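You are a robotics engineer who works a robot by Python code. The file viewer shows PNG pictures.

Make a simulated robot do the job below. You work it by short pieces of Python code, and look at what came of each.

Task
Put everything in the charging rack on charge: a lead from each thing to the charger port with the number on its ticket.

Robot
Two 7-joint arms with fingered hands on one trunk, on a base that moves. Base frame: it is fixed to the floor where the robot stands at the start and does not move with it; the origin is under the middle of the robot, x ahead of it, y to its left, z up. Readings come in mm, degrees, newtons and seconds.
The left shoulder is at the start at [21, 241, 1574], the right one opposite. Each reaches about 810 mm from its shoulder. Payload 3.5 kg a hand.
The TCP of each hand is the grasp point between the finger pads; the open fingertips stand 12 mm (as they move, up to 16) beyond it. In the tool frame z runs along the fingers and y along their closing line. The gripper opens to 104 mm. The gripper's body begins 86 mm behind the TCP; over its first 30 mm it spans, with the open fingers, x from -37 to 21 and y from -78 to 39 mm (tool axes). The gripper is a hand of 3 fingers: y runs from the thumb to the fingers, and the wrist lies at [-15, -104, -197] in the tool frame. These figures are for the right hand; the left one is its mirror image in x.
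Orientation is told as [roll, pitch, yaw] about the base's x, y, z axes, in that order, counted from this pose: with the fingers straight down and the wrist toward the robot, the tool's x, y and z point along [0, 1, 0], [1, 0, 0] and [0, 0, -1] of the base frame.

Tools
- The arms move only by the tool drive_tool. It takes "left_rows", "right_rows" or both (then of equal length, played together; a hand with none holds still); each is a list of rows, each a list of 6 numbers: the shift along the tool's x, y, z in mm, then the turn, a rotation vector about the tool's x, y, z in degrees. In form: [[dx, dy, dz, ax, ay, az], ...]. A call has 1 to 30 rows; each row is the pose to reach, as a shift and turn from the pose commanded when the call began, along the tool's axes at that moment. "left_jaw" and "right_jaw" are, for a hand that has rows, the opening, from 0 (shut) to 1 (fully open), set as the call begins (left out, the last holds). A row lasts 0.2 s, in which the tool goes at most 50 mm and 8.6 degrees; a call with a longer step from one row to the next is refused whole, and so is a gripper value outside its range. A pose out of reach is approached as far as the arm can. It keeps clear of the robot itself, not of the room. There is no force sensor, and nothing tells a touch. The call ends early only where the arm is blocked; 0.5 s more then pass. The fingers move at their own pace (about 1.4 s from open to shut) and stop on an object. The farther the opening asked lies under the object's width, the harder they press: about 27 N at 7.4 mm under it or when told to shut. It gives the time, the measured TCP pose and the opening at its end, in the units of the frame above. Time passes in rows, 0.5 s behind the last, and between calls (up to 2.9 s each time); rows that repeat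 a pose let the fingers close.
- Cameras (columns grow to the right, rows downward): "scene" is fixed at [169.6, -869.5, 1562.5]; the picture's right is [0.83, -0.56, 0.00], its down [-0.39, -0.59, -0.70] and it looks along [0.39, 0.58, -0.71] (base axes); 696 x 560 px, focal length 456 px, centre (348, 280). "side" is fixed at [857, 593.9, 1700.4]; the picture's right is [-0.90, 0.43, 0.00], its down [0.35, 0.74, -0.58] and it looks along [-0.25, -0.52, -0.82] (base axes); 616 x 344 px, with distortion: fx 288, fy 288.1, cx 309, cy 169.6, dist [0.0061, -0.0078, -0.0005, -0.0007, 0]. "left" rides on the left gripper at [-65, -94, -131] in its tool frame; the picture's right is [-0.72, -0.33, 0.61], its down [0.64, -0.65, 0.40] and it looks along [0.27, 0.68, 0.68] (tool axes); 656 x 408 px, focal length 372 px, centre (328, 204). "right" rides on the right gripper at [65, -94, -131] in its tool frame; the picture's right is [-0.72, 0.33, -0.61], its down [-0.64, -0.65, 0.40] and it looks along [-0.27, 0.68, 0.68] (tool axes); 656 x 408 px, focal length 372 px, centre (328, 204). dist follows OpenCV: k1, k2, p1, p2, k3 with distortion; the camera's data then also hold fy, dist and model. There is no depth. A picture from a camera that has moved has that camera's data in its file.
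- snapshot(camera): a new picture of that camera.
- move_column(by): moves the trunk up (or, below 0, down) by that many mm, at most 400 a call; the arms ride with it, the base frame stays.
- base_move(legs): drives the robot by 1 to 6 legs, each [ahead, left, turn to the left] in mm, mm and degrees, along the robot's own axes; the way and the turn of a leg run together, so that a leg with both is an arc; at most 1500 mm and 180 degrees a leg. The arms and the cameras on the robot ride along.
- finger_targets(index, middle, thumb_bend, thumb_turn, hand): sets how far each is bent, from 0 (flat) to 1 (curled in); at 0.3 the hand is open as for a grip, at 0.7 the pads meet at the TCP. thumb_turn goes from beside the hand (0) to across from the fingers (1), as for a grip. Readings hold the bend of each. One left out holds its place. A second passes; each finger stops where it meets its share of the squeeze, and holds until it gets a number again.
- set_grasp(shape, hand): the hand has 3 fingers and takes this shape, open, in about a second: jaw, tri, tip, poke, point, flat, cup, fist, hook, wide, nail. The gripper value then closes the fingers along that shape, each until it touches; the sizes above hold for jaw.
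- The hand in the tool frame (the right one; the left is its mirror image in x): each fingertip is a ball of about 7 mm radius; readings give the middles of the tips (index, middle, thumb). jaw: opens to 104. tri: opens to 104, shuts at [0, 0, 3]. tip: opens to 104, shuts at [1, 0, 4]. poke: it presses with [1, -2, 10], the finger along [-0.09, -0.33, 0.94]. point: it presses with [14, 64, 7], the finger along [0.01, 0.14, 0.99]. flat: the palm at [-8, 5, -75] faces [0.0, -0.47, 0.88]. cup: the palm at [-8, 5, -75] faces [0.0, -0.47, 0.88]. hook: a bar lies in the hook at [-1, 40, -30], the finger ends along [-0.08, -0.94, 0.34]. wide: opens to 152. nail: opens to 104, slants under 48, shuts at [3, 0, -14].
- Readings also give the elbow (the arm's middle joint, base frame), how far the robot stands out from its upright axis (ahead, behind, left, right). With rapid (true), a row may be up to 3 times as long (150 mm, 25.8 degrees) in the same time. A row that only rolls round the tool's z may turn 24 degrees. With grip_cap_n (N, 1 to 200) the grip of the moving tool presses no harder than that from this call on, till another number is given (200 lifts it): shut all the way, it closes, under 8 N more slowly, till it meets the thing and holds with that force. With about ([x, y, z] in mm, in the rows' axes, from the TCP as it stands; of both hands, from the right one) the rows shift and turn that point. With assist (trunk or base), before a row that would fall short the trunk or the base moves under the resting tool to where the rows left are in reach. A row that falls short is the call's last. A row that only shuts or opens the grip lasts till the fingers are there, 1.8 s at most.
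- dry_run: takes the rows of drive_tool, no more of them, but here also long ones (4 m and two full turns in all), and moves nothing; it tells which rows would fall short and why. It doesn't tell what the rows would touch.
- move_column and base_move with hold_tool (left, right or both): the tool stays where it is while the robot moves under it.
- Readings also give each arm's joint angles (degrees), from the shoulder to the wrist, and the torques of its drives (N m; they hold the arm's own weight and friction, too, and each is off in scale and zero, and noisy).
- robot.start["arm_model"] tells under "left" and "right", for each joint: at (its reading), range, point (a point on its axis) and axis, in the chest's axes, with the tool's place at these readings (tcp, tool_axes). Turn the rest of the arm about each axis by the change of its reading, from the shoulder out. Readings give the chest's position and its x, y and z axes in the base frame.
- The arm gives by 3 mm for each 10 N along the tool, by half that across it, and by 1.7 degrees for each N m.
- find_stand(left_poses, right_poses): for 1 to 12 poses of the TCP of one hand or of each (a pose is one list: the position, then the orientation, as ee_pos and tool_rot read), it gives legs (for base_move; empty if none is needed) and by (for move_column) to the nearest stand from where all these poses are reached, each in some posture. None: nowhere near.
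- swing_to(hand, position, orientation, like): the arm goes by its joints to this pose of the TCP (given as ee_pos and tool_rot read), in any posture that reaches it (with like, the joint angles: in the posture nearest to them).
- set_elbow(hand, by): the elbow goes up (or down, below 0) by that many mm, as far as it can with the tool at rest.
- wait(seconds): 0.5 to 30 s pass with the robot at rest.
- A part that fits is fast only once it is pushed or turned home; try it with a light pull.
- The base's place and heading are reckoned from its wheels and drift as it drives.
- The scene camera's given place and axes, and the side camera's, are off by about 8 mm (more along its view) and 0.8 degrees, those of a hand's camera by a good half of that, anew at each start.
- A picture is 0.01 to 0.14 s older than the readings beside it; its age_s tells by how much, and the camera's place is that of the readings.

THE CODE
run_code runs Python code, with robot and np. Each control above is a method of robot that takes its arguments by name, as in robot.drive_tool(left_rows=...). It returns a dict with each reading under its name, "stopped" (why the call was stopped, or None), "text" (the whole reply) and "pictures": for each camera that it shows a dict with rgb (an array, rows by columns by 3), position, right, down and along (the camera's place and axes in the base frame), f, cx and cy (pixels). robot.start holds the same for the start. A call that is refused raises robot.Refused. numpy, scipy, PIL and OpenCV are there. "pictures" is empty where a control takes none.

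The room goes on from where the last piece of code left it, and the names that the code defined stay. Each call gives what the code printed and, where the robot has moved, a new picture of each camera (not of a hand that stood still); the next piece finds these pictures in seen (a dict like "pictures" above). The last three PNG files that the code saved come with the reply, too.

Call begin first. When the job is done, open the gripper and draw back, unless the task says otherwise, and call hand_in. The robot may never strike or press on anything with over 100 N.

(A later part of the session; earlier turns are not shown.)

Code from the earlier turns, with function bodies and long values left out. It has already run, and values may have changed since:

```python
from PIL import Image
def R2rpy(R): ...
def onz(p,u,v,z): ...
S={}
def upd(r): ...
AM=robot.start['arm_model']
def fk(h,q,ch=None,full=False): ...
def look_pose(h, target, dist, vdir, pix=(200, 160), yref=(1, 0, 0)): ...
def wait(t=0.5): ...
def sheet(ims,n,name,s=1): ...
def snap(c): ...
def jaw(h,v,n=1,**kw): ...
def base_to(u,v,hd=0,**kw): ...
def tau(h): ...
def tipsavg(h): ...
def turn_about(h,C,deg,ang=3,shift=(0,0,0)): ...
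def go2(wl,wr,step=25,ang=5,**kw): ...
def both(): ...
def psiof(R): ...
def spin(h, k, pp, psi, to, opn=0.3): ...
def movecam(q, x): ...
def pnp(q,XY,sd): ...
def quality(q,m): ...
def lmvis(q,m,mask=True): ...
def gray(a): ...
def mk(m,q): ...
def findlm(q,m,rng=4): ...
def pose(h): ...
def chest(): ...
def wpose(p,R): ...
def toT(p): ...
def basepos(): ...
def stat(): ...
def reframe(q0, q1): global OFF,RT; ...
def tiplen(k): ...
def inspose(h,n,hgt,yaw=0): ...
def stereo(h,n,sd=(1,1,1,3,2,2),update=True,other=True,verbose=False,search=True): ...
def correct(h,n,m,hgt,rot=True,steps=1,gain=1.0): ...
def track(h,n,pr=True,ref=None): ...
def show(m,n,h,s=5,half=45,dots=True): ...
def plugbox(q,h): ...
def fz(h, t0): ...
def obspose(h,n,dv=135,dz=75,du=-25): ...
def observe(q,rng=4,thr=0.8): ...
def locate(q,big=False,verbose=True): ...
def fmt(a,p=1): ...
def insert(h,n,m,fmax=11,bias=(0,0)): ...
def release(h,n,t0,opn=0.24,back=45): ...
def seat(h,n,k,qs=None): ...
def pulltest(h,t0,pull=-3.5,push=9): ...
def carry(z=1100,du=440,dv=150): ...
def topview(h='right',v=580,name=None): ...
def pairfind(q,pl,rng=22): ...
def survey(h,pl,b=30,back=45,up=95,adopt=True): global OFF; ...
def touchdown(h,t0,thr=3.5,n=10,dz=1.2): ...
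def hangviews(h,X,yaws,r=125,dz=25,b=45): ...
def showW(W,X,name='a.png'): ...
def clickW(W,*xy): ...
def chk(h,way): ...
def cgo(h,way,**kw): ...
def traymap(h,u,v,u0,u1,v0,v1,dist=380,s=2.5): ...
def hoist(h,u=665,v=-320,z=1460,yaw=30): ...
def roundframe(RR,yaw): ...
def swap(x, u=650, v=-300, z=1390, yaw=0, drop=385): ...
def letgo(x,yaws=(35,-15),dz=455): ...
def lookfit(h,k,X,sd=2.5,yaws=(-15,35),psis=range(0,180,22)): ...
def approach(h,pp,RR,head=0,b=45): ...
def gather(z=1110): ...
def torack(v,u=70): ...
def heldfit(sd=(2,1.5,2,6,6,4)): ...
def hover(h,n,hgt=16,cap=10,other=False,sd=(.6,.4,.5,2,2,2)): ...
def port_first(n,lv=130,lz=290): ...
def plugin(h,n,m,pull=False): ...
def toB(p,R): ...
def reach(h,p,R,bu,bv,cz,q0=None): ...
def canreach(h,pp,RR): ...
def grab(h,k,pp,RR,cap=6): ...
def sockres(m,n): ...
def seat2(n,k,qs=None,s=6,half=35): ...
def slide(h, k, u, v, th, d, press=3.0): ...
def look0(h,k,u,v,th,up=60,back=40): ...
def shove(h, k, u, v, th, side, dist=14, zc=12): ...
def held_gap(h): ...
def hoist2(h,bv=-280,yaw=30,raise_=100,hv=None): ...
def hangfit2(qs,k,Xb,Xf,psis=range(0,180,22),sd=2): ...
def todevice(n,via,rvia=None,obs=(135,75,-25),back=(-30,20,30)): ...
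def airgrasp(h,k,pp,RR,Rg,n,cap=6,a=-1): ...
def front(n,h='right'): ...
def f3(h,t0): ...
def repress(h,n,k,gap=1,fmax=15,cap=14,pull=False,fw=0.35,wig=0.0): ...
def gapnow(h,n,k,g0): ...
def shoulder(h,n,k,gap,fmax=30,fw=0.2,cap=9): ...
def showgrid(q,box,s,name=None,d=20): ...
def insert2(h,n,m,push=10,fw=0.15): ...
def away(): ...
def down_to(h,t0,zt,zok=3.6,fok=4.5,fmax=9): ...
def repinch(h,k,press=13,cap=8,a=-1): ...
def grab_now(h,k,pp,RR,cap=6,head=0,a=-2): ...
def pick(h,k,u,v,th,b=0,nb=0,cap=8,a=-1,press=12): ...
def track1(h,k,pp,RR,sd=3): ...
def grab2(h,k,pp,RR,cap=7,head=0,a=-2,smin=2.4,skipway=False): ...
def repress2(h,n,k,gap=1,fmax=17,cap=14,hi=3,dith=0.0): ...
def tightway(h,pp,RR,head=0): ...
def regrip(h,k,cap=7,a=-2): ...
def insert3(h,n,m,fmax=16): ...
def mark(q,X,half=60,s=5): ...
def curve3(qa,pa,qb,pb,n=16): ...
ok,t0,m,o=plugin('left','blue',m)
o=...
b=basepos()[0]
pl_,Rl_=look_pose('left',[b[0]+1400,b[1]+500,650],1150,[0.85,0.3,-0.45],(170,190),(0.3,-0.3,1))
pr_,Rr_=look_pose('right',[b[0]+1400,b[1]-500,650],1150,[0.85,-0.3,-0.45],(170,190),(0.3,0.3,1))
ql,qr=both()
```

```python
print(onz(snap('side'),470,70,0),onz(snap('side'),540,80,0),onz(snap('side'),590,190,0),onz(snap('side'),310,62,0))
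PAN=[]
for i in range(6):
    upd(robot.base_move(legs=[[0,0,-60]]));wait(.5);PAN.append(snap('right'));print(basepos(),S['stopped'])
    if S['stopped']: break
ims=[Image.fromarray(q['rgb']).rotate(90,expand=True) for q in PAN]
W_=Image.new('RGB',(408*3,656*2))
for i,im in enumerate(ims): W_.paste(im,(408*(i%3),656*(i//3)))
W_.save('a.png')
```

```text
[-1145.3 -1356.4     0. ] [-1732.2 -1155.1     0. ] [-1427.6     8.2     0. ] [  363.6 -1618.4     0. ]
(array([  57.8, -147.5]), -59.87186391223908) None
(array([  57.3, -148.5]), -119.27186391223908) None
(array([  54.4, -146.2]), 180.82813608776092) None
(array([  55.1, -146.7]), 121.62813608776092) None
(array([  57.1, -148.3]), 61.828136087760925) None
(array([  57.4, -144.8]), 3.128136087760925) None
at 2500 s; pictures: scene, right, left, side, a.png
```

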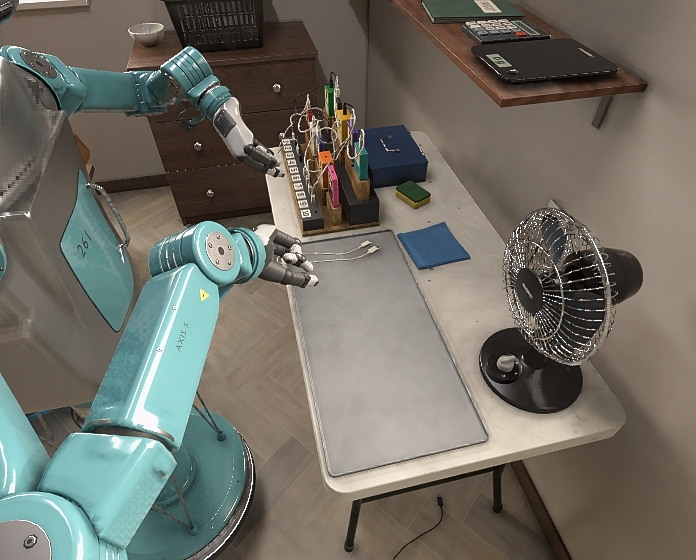

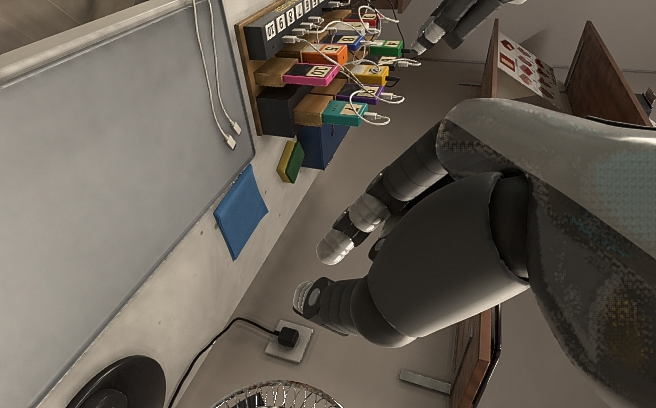

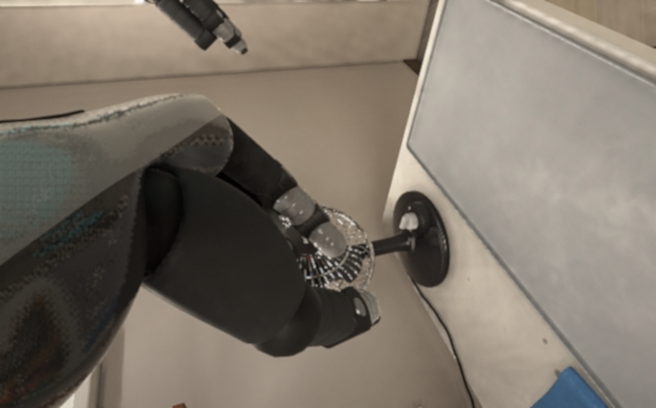

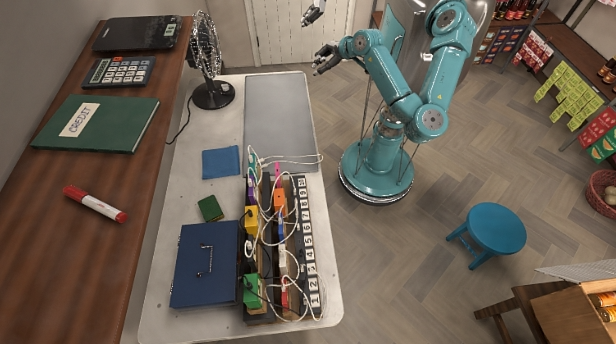

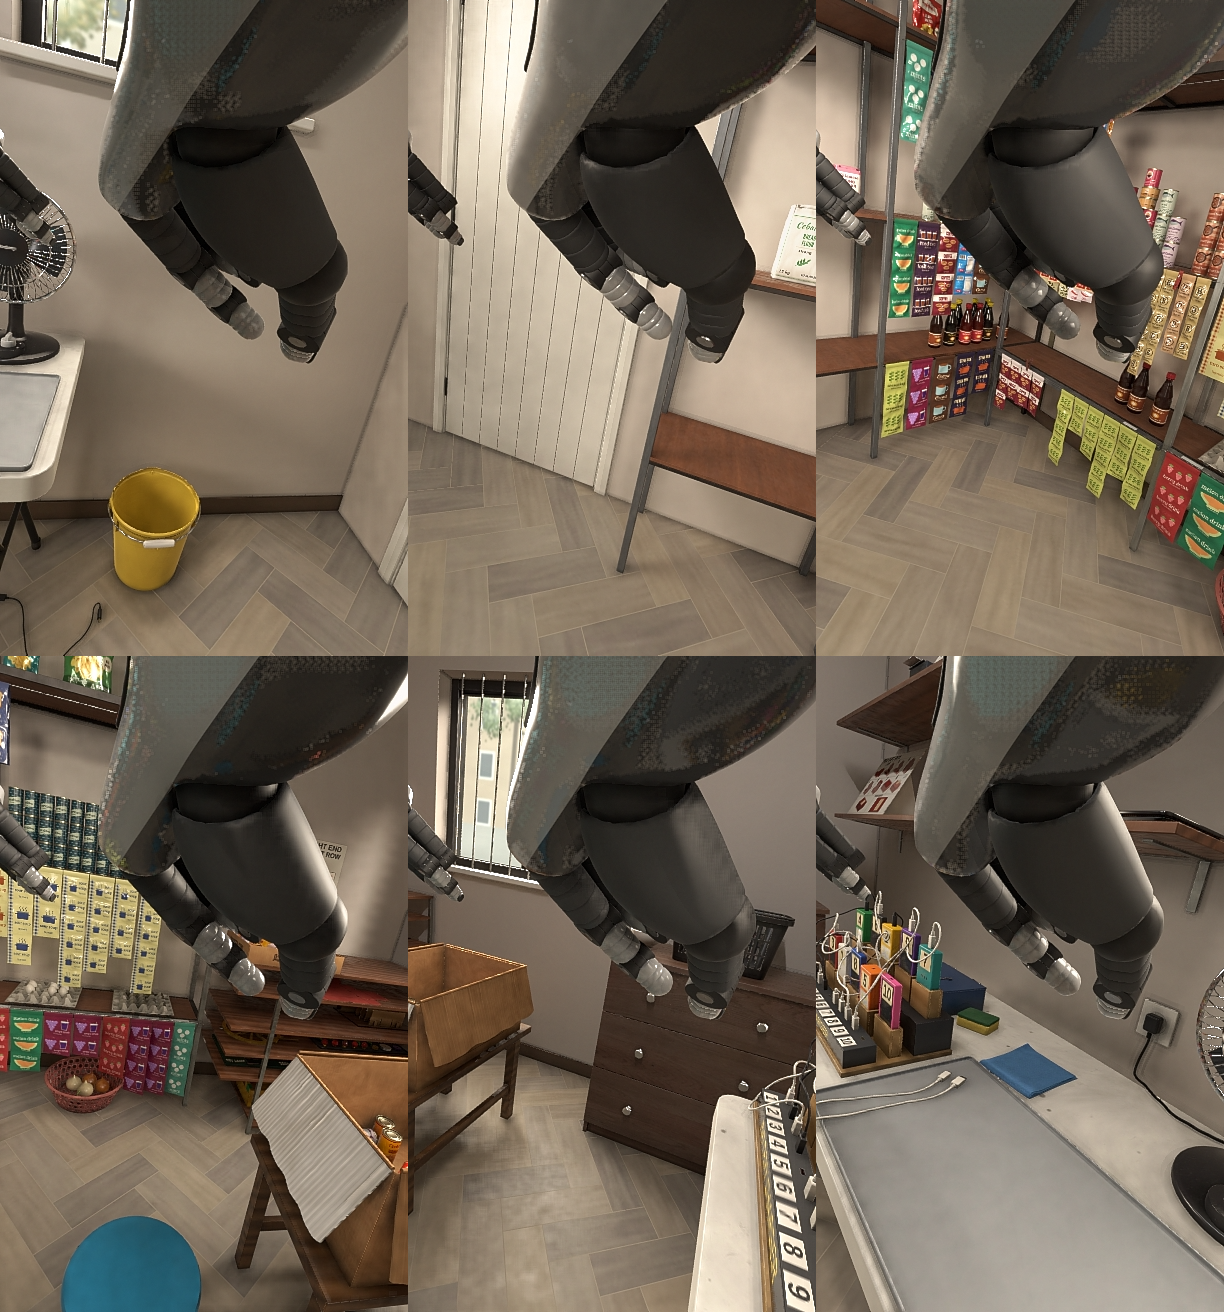

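```python
upd(robot.base_move(legs=[[0,0,-93]]));print(basepos())
upd(robot.move_column(by=-400));print(S['stopped'],chest(),S['trunk travel left (down, up)'],pose('left')[0],pose('right')[0])
print(S['text'][:1500] if 'text' in S else '')
```

```text
(array([  56.2, -147.3]), -90.37186391223908)
STOPPED: the arm was blocked; the commanded pose is now the measured one
the arm was blocked; the commanded pose is now the measured one (array([  55.3, -288.9,  964.8]), array([[-0. ,  1. , -0. ],
       [-0.9, -0. , -0.4],
       [-0.4,  0. ,  0.9]])) [-58.0, 696.0] [ 207.  -623.8  695.6] [ -96.  -620.   697.6]
at 2508 s; pictures: scene, right, left, side
```

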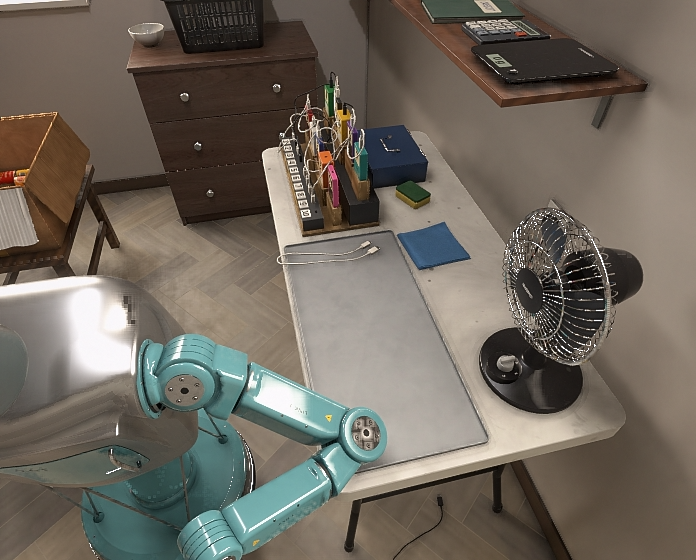

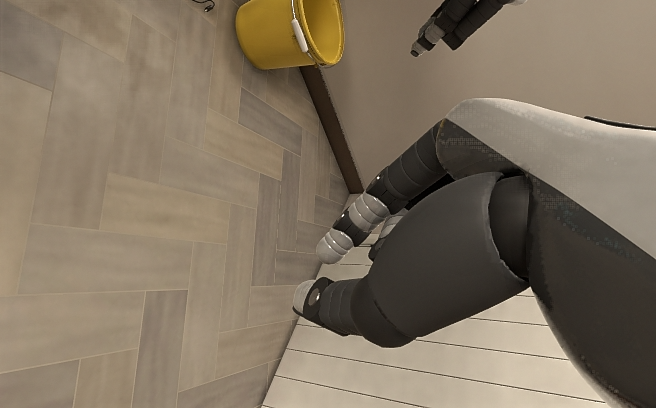

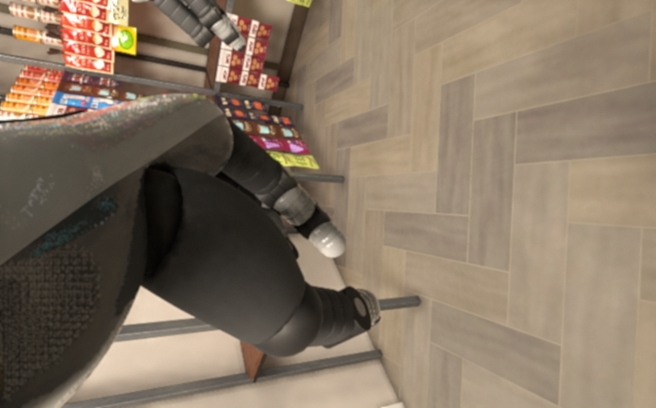

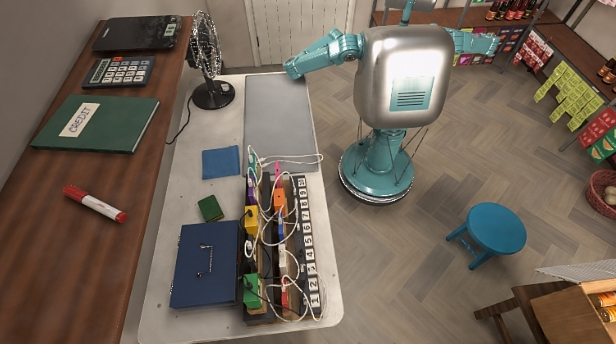

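```python
print(S['left_elbow'],S['left_joint torques'],S['stands out'])
upd(robot.move_column(by=100));print(S['stopped'],chest()[0])
upd(robot.base_move(legs=[[0,-330,0]]));print(S['stopped'],basepos(),S['stands out'])
q=snap('scene');a=Image.fromarray(q['rgb']).crop((250,200,650,520)).resize((800,640),Image.BICUBIC);a.save('a.png')
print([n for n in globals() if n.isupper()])
```

```text
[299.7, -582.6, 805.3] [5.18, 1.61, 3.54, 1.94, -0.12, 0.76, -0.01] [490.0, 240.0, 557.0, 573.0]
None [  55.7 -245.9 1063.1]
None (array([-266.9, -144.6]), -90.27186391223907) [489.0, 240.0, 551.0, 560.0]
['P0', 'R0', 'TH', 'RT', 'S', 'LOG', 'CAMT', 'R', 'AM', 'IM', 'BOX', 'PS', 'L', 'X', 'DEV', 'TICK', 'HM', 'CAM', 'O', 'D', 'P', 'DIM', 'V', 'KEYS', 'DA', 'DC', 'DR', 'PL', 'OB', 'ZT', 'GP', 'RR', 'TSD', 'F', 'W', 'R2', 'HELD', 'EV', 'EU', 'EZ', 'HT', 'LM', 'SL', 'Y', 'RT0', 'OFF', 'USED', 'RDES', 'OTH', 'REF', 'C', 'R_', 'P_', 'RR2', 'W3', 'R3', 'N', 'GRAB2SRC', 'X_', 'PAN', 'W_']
at 2512 s; pictures: scene, right, left, side, a.png
```

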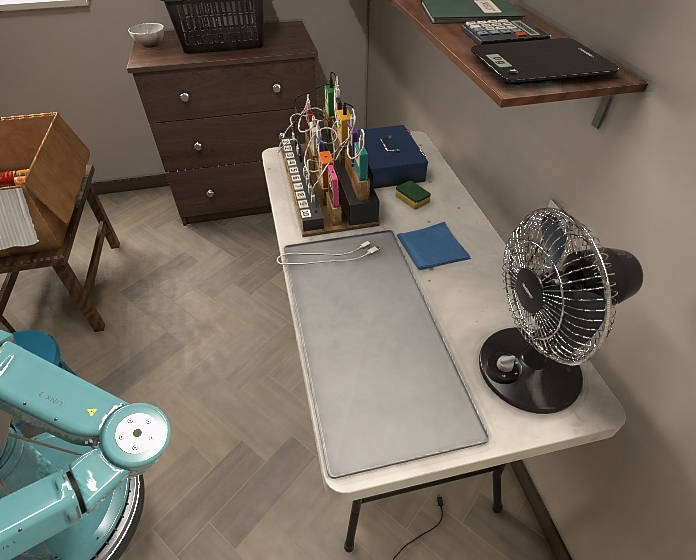

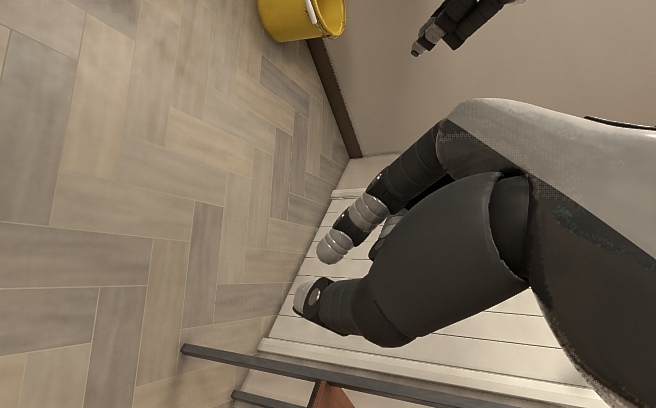

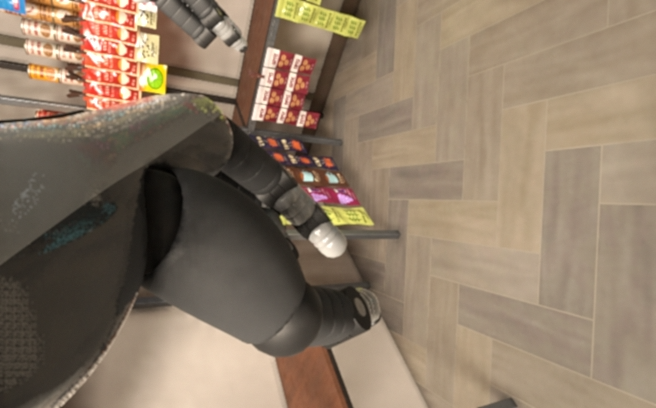

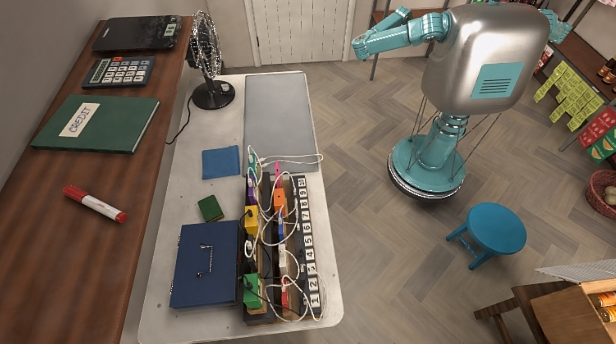

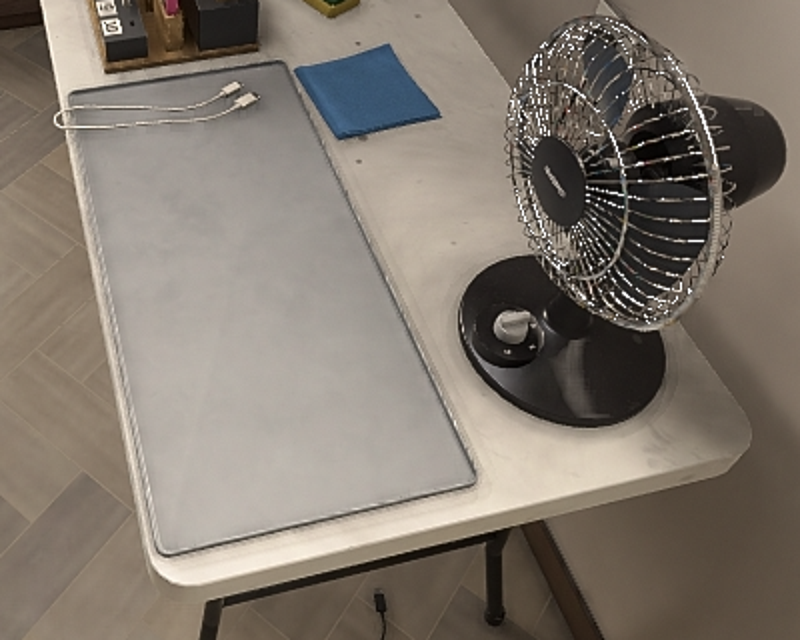

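```python
upd(robot.move_column(by=-170));print(S['stopped'],chest(),S['trunk travel left (down, up)'],pose('left')[0],pose('right')[0])
for h in ('left','right'):
    p,R_,pts,ax=fk(h,S[h+'_joint angles'],None,True);print(h,p-pose(h)[0],pts.round())
print(S['stands out'])
```

```text
None (array([-269.7, -315. ,  908.6]), array([[-0. ,  1. , -0. ],
       [-0.9, -0. , -0.5],
       [-0.5,  0. ,  0.9]])) [0.0, 754.0] [-121.9 -623.8  618.1] [-423.1 -621.9  618.2]
left [ 1.   1.3 -0.6] [[ -96. -333.  899.]
 [ -29. -334.  899.]
 [  49. -350.  857.]
 [ 223. -414.  753.]
 [ 152. -475.  759.]
 [ -16. -552.  801.]
 [ -49. -570.  762.]]
right [0.6 1.8 0.4] [[-443. -332.  899.]
 [-510. -331.  899.]
 [-591. -348.  862.]
 [-770. -415.  767.]
 [-697. -473.  770.]
 [-526. -547.  803.]
 [-493. -567.  763.]]
[491.0, 240.0, 564.0, 569.0]
at 2515 s; pictures: scene, right, left, side
```

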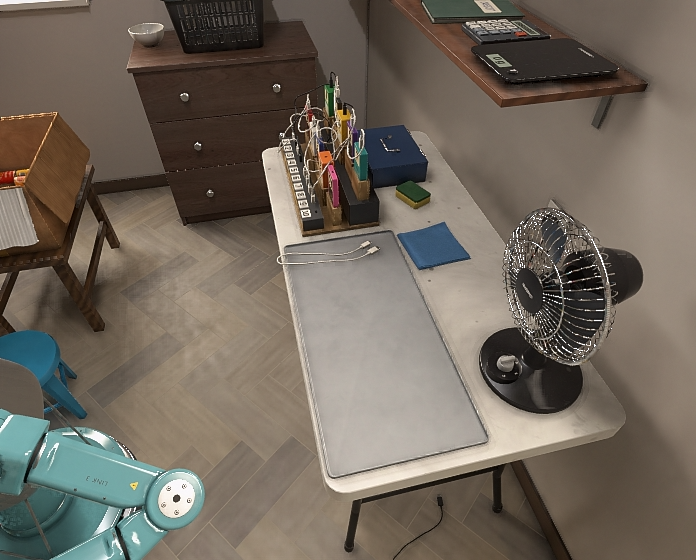

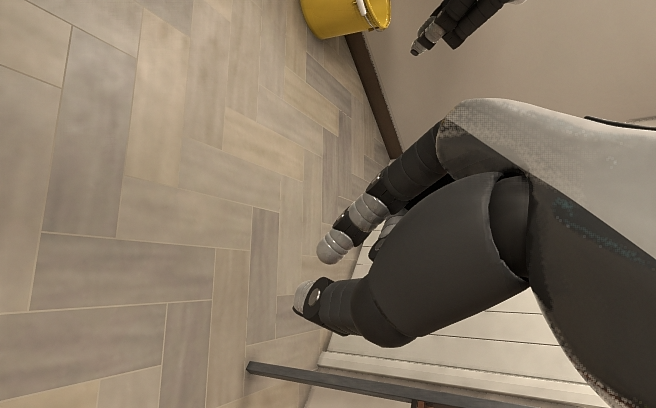

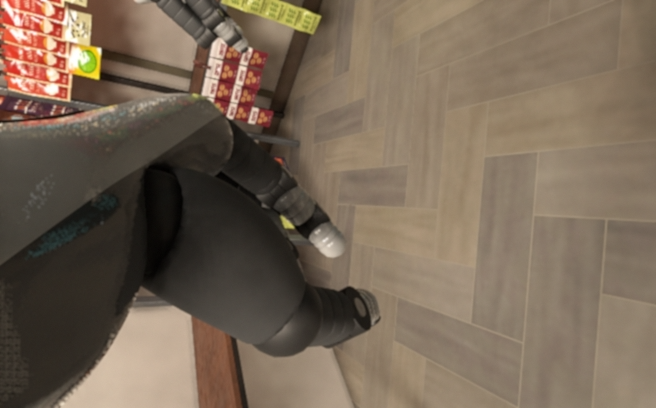

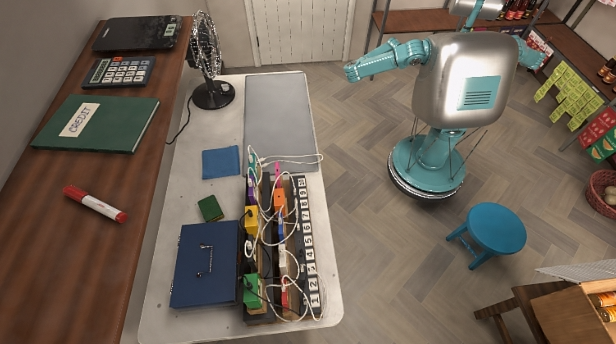

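```python
from scipy.optimize import minimize
FT=[]
for b_ in (0,0.15,0.3,0.45,0.6):
    upd(robot.finger_targets(index=b_,middle=b_,thumb_bend=b_,thumb_turn=1,hand='right'));wait(.5);FT.append((b_,S['right_bend'],S['right_fingertips']));print(FT[-1])
for tt in (0.75,0.5,0.25,0):
    upd(robot.finger_targets(index=0.3,middle=0.3,thumb_bend=0.5,thumb_turn=tt,hand='right'));wait(.5);FT.append((b_,S['right_bend'],S['right_fingertips']));print(FT[-1])
CHL=chest()
def lowest(h,pt,q0=None,extra=None):
    lo,hi=np.array(AM[h]['range']).T;best=None
    for q0 in ([25,5,0,10,0,0,0],[25,5,-60,10,60,0,0],[25,5,60,10,-60,0,20],[25,5,-90,10,0,0,-20]):
        f=lambda q:(lambda p,R:(p+R@pt)[2])(*fk(h,q,CHL))
        r=minimize(f,q0,bounds=list(zip(lo+1,hi-1)),method='L-BFGS-B')
        if best is None or r.fun<best.fun: best=r
    p,R=fk(h,best.x,CHL);return round(best.fun,1),best.x.round(),(p+R@pt).round(),R2rpy(R)
for pt in ([0,0,3.5],FT[0][2][0],FT[0][2][1],FT[1][2][0],FT[2][2][0],FT[3][2][0]): print(pt,lowest('right',np.array(pt,float)))
```

```text
(0, [0.41, 0.84, 0.24, 0.95], [[7.0, 41.5, 7.8], [-9.3, 2.8, -32.2], [2.9, -70.0, -3.1]])
(0.15, [0.34, 0.76, 0.12, 0.97], [[6.9, 54.6, 3.9], [-10.1, 11.7, -21.7], [1.1, -72.3, -3.3]])
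(0.3, [0.3, 0.65, 0.33, 0.97], [[4.9, 57.9, 3.1], [-9.9, 25.9, -12.2], [0.1, -59.3, 2.8]])
(0.45, [0.37, 0.61, 0.39, 0.99], [[6.1, 48.7, 4.9], [-10.9, 26.3, -7.4], [-1.3, -45.9, 3.7]])
(0.6, [0.52, 0.65, 0.61, 1.0], [[7.6, 29.4, 5.0], [-10.3, 17.6, -1.7], [0.0, -24.4, 4.2]])
(0.6, [0.44, 0.47, 0.5, 0.95], [[4.9, 40.1, 4.5], [-10.9, 36.8, 3.9], [8.9, -35.0, 2.8]])
(0.6, [0.44, 0.3, 0.48, 0.93], [[4.9, 41.3, 4.0], [-11.0, 58.8, 4.3], [12.9, -35.1, 3.6]])
(0.6, [0.44, 0.3, 0.47, 0.91], [[5.0, 40.2, 4.0], [-11.0, 58.8, 4.3], [17.2, -35.5, 3.4]])
(0.6, [0.33, 0.3, 0.45, 0.89], [[6.6, 55.0, 3.8], [-11.0, 58.8, 4.3], [20.3, -35.9, 2.9]])
[0, 0, 3.5] (np.float64(89.4), array([ 28.,   5., -92.,  11.,  80.,   7., -57.]), array([-510., -331.,   89.]), array([ -4.3,  27.4, -24.3]))
[7.0, 41.5, 7.8] (np.float64(63.5), array([ 25.,   5., -60.,  11., -10.,  -1., -61.]), array([-510., -331.,   64.]), array([-6.1, 35.3, 37.3]))
[-9.3, 2.8, -32.2] (np.float64(119.3), array([  26.,   -5.,   65.,   11.,   47.,   -5., -120.]), array([-510., -331.,  119.]), array([ -2. ,  33. , -83.4]))
[6.9, 54.6, 3.9] (np.float64(58.8), array([ 25.,   5., -58.,  11., -16., -10.,  56.]), array([-510., -331.,   59.]), array([ -6.2,  38.2, -75.1]))
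[4.9, 57.9, 3.1] (np.float64(57.6), array([ 25.,   5., -58.,  11.,   1., -11.,  66.]), array([-510., -331.,   58.]), array([  -5.7,   38.9, -102.9]))
[6.1, 48.7, 4.9] (np.float64(61.7), array([ 25.,  -5.,  60.,  11., -51.,  -5.,  14.]), array([-510., -331.,   62.]), array([  -6.,   37., -117.]))
at 2532 s; pictures: scene, right, side
```

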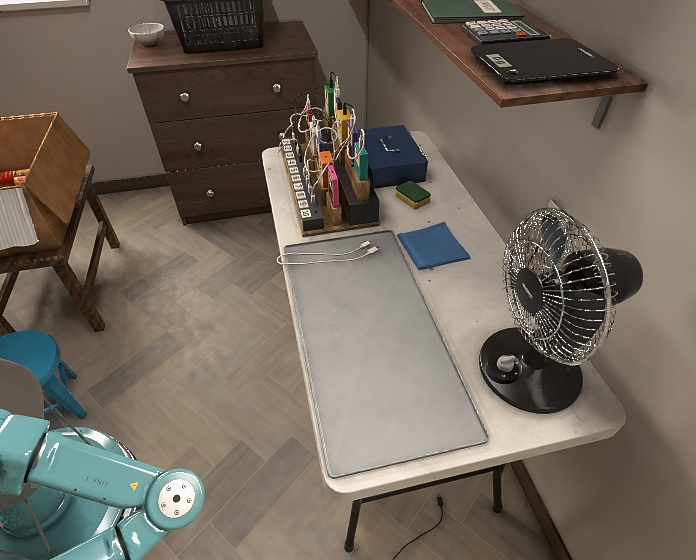

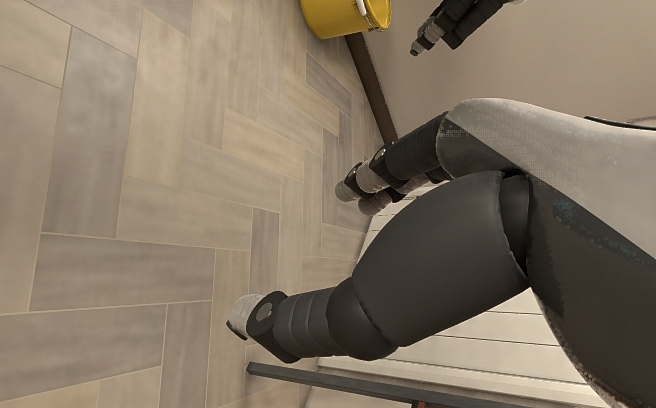

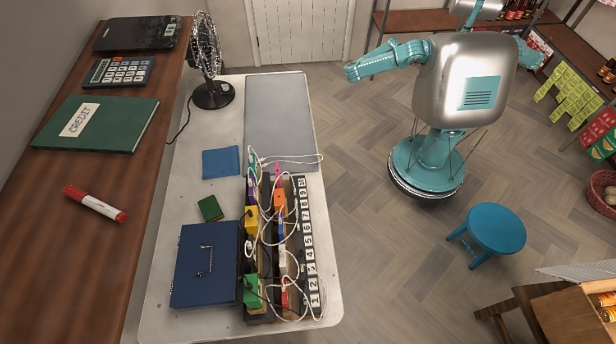

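```python
upd(robot.set_grasp(shape='jaw',hand='right'));jaw('right',0.9,n=3,grip_cap_n=200)
FT=[]
for b_ in (0,0.15,0.3,0.5,0.7,0.85,1):
    upd(robot.finger_targets(index=b_,middle=b_,thumb_bend=0.1,thumb_turn=1,hand='right'));wait(1);FT.append((b_,S['right_bend'],S['right_fingertips']));print(FT[-1])
upd(robot.finger_targets(index=0.1,middle=0.1,hand='right'));wait(1.5)
for tb,tt in ((0.7,1),(0.85,1),(1,1),(0.7,0.5),(0.3,0.5),(0.3,0),(0,0)):
    upd(robot.finger_targets(thumb_bend=tb,thumb_turn=tt,hand='right'));wait(1);print(S['right_bend'],S['right_fingertips'])
for sh in ('flat','point','cup','hook'):
    upd(robot.set_grasp(shape=sh,hand='right'));wait(1);print(sh,S['right_bend'],S['right_fingertips'],[lowest('right',np.array(t,float))[0] for t in S['right_fingertips'][:2]])
print([lowest('right',np.array(f[2][0],float))[0] for f in FT])
```

```text
(0, [0.02, 0.01, 0.12, 0.98], [[10.6, 93.0, -20.3], [-11.4, 105.0, -19.3], [1.5, -74.8, -5.8]])
(0.15, [0.16, 0.15, 0.07, 0.98], [[7.8, 76.0, -5.4], [-11.0, 84.9, -2.5], [1.2, -74.9, -4.9]])
(0.3, [0.31, 0.3, 0.02, 0.96], [[6.6, 56.4, 2.9], [-10.5, 59.2, 4.3], [1.2, -74.9, -4.9]])
(0.5, [0.35, 0.5, 0.03, 0.97], [[6.9, 49.4, 5.5], [-11.3, 33.3, 4.2], [1.4, -74.9, -5.3]])
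(0.7, [0.7, 0.7, 0.02, 0.96], [[6.3, 7.0, 4.1], [-10.7, 6.7, 3.8], [1.4, -74.9, -5.3]])
(0.85, [0.85, 0.85, 0.05, 0.98], [[4.2, -16.0, -25.8], [-9.3, -12.8, -28.3], [1.5, -76.7, -6.2]])
(1, [1.0, 1.0, 0.05, 0.98], [[5.7, -5.6, -58.4], [-8.5, -7.2, -57.9], [1.5, -76.7, -6.2]])
[0.09, 0.1, 0.76, 1.0] [[8.8, 86.4, -13.8], [-11.8, 91.6, -7.1], [0.3, -7.9, 2.7]]
[0.09, 0.1, 0.93, 0.76] [[8.8, 86.4, -13.8], [-11.8, 91.6, -7.1], [11.9, 10.3, -5.6]]
[0.09, 0.1, 1.0, 0.27] [[8.8, 86.4, -13.8], [-11.8, 91.6, -7.1], [30.5, 35.3, -36.2]]
[0.09, 0.1, 0.75, 0.29] [[8.8, 86.4, -13.8], [-11.8, 91.6, -7.1], [68.0, -9.4, -16.8]]
[0.09, 0.1, 0.31, 0.51] [[8.8, 86.4, -13.8], [-11.8, 91.6, -7.1], [70.3, -55.0, -20.8]]
[0.09, 0.1, 0.35, 0.04] [[8.8, 86.4, -13.8], [-11.8, 91.6, -7.1], [107.5, -27.8, -80.0]]
[0.09, 0.1, 0.05, 0.0] [[8.8, 86.4, -13.8], [-11.8, 91.6, -7.1], [106.7, -45.5, -87.6]]
flat [0.0, 0.0, 0.32, 0.0] [[11.8, 96.5, -24.5], [-10.6, 105.6, -18.9], [43.1, 56.4, -46.9]] [np.float64(49.8), np.float64(40.6)]
point [0.29, 1.0, 0.98, 0.87] [[14.7, 63.0, 0.2], [-10.6, -7.5, -57.1], [18.6, 29.5, -25.5]] [np.float64(55.6), np.float64(145.7)]
cup [0.0, 0.0, 0.78, 0.25] [[19.1, 98.1, -28.1], [-9.7, 109.8, -24.5], [52.7, 40.4, -35.5]] [np.float64(50.1), np.float64(40.9)]
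hook [0.59, 0.52, 0.77, 0.13] [[7.5, 32.2, -16.5], [-9.7, 37.0, -9.8], [48.8, 47.7, -41.6]] [np.float64(88.5), np.float64(81.3)]
[np.float64(49.8), np.float64(51.8), np.float64(58.5), np.float64(60.7), np.float64(85.1), np.float64(122.3), np.float64(144.5)]
at 2575 s; pictures: scene, right, side
```

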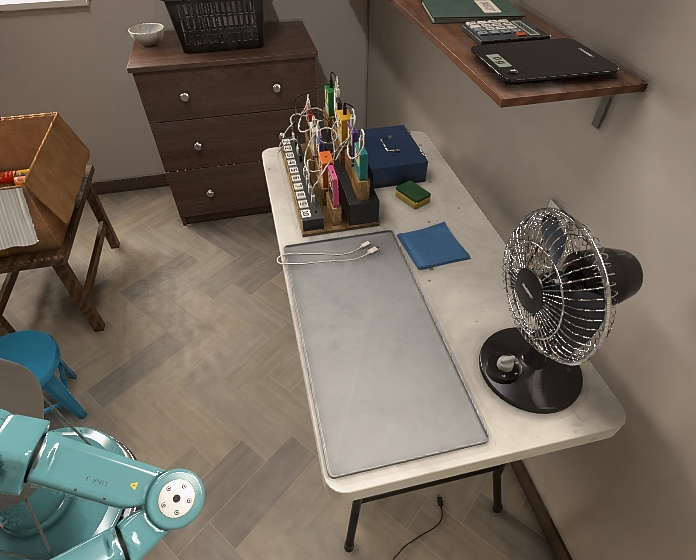

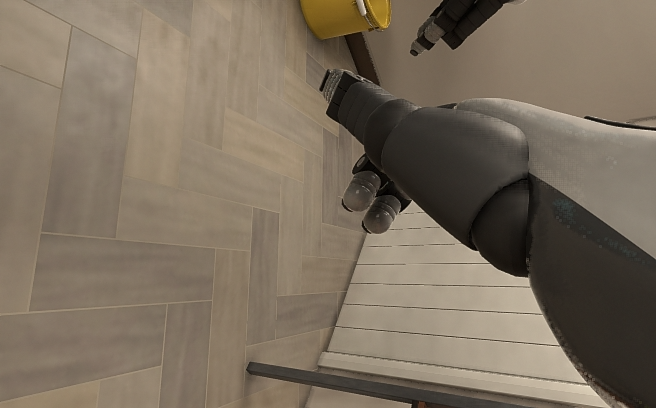

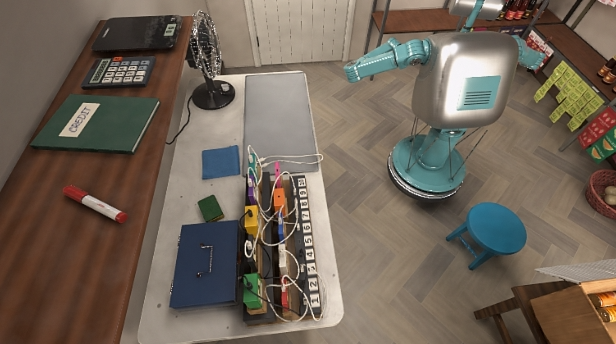

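```python
upd(robot.set_grasp(shape='tip',hand='right'));jaw('right',0.25,n=3,grip_cap_n=200)
upd(robot.move_column(by=355));print(S['stopped'],chest()[0],pose('left')[0],pose('right')[0])
q=snap('side')
for nm,z,pts in [('book',1250,[(68,95),(160,98),(133,152),(30,146)]),('scale',1255,[(108,18),(183,15),(175,46),(93,50)]),('calc',1255,[(98,58),(155,56),(148,83),(83,86)]),('marker',1246,[(65,190),(126,218)]),('cloth',747,[(202,150),(237,146),(241,176),(202,179)]),('sponge',770,[(197,201),(213,195),(222,213),(205,220)]),('shelf',1237,[(193,16),(121,340)])]:
    Q=np.array([onz(q,x,y,z) for x,y in pts]);print(nm,Q[:,:2].round().tolist(),np.linalg.norm(Q-np.roll(Q,1,0),axis=1).round())
Image.fromarray(q['rgb']).crop((0,0,260,260)).resize((1040,1040),Image.BICUBIC).save('a.png')
```

```text
None [-269.9 -178.7 1260.2] [-120.6 -624.2  969.8] [-421.6 -620.3  971.9]
book [[1108.0, 278.0], [892.0, 308.0], [912.0, 466.0], [1125.0, 432.0]] [154. 218. 160. 215.]
scale [[1117.0, -63.0], [896.0, -60.0], [891.0, 105.0], [1105.0, 104.0]] [168. 221. 166. 214.]
calc [[1080.0, 143.0], [935.0, 147.0], [928.0, 257.0], [1079.0, 255.0]] [112. 145. 111. 151.]
marker [[1016.0, 543.0], [889.0, 611.0]] [144. 144.]
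cloth [[979.0, 46.0], [832.0, 36.0], [808.0, 194.0], [960.0, 195.0]] [151. 147. 160. 153.]
sponge [[958.0, 307.0], [902.0, 287.0], [863.0, 365.0], [920.0, 387.0]] [88. 59. 87. 61.]
shelf [[876.0, -89.0], [851.0, 796.0]] [885. 885.]
at 2583 s; pictures: scene, right, left, side, a.png
```

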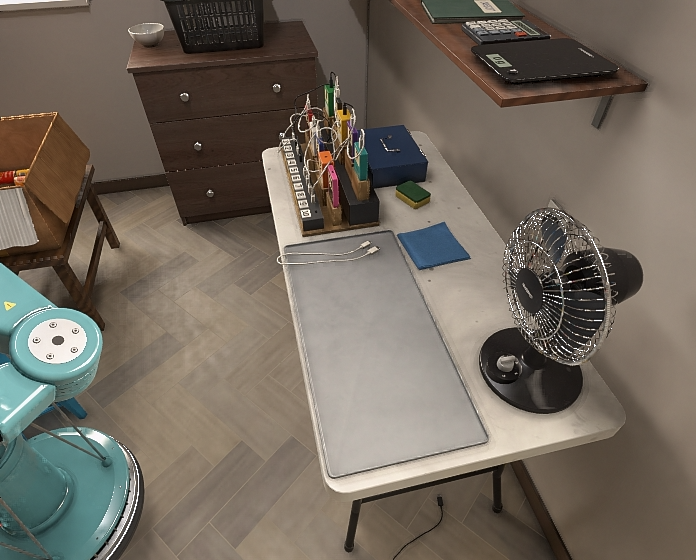

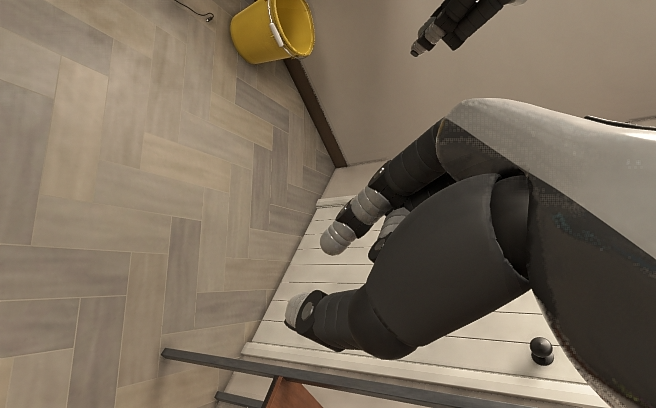

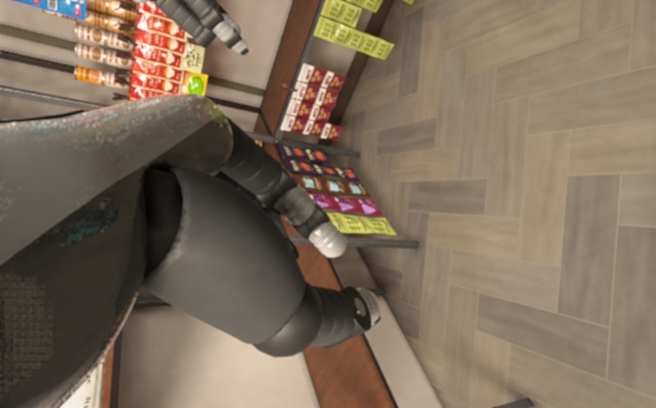

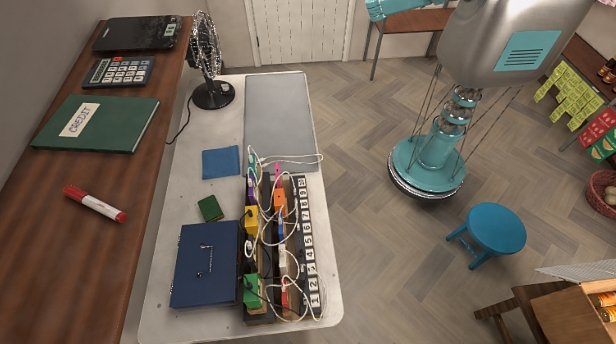

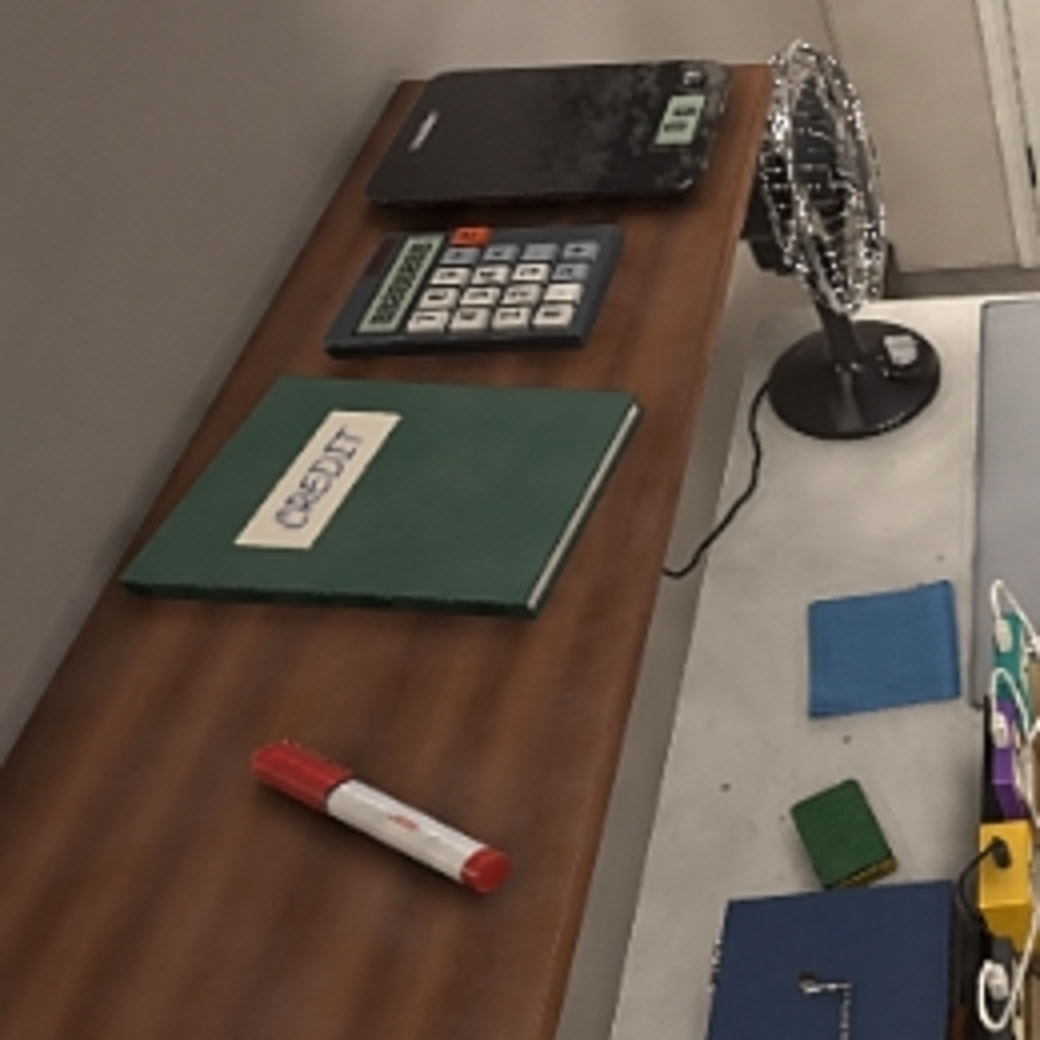

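```python
pl_,Rl_=pose('left');pr_,Rr_=pose('right');go2([(pl_+[0,30,140],Rl_)],[(pr_+[0,30,140],Rr_)],step=30)
upd(robot.base_move(legs=[[0,0,90]]));print(basepos());base_to(40,-145);base_to(40,330);print(basepos(),S['stopped'])
ql,qr=both();sheet([ql,qr],2,'a.png')
```

```text
(array([-268.6, -148.1]), 0.2281360877609231)
(array([ 42.9, 323.1]), 0.7281360877609231) None
at 2595 s; pictures: scene, right, left, side, a.png
```

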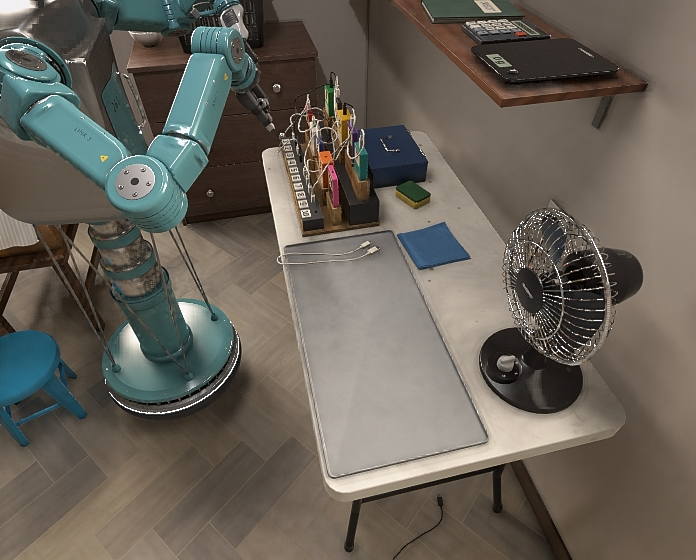

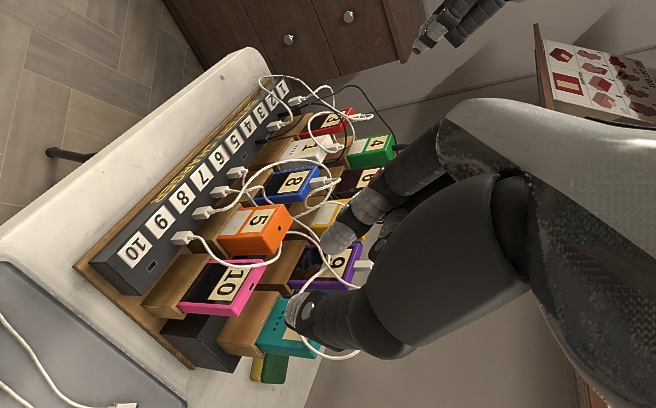

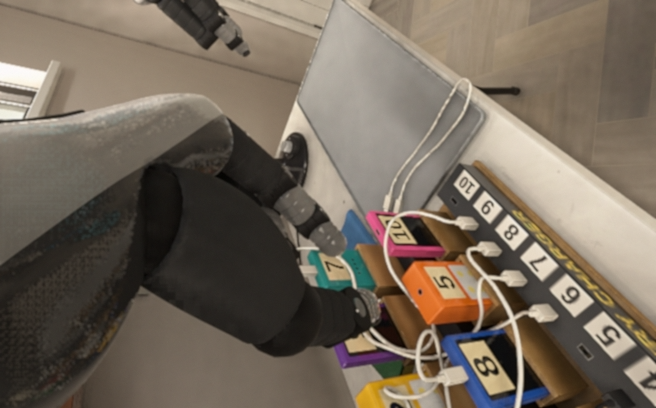

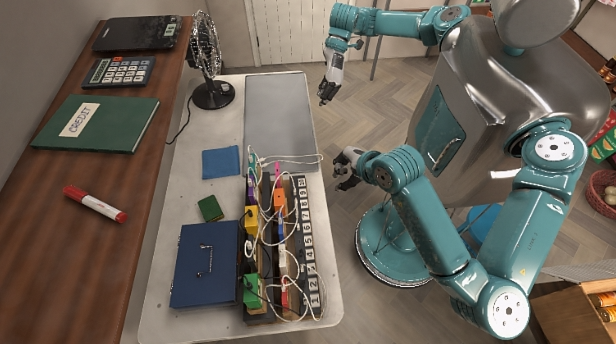

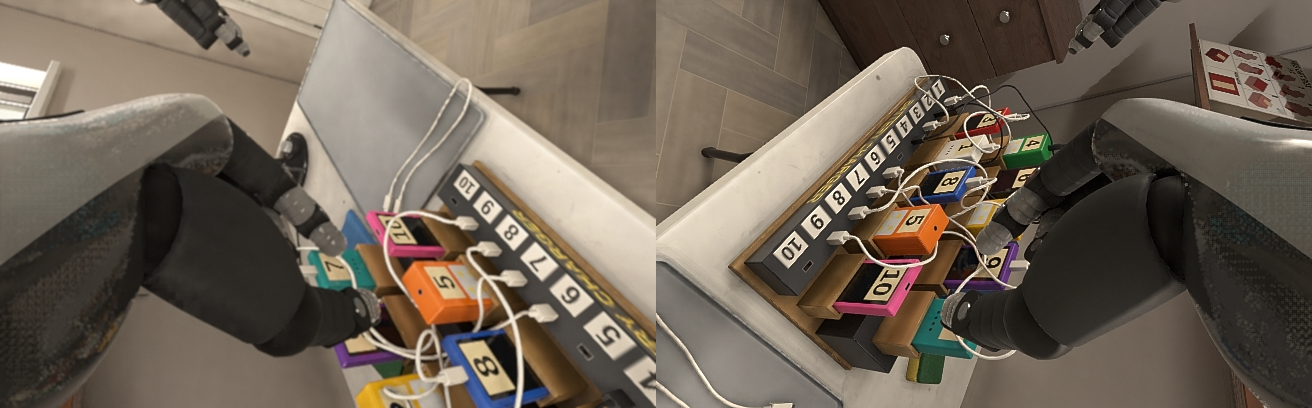

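```python
a,b=carry(1100,450,150);go2([a],[b],step=25);wait(.5);ql,qr=both()
q2=locate(qr,True);q3=locate(ql,True)
sheet([ql,qr],2,'a.png')
```

```text
loc right [ 3.6  4.7 -0.7] yaw 0.59 19 bad [] sd [0.37, 0.16, 0.33]
loc left [-0.7  2.2 -1. ] yaw 0.42 9 bad [] sd [0.49, 0.44, 0.4]
at 2597 s; pictures: scene, right, left, side, a.png
```

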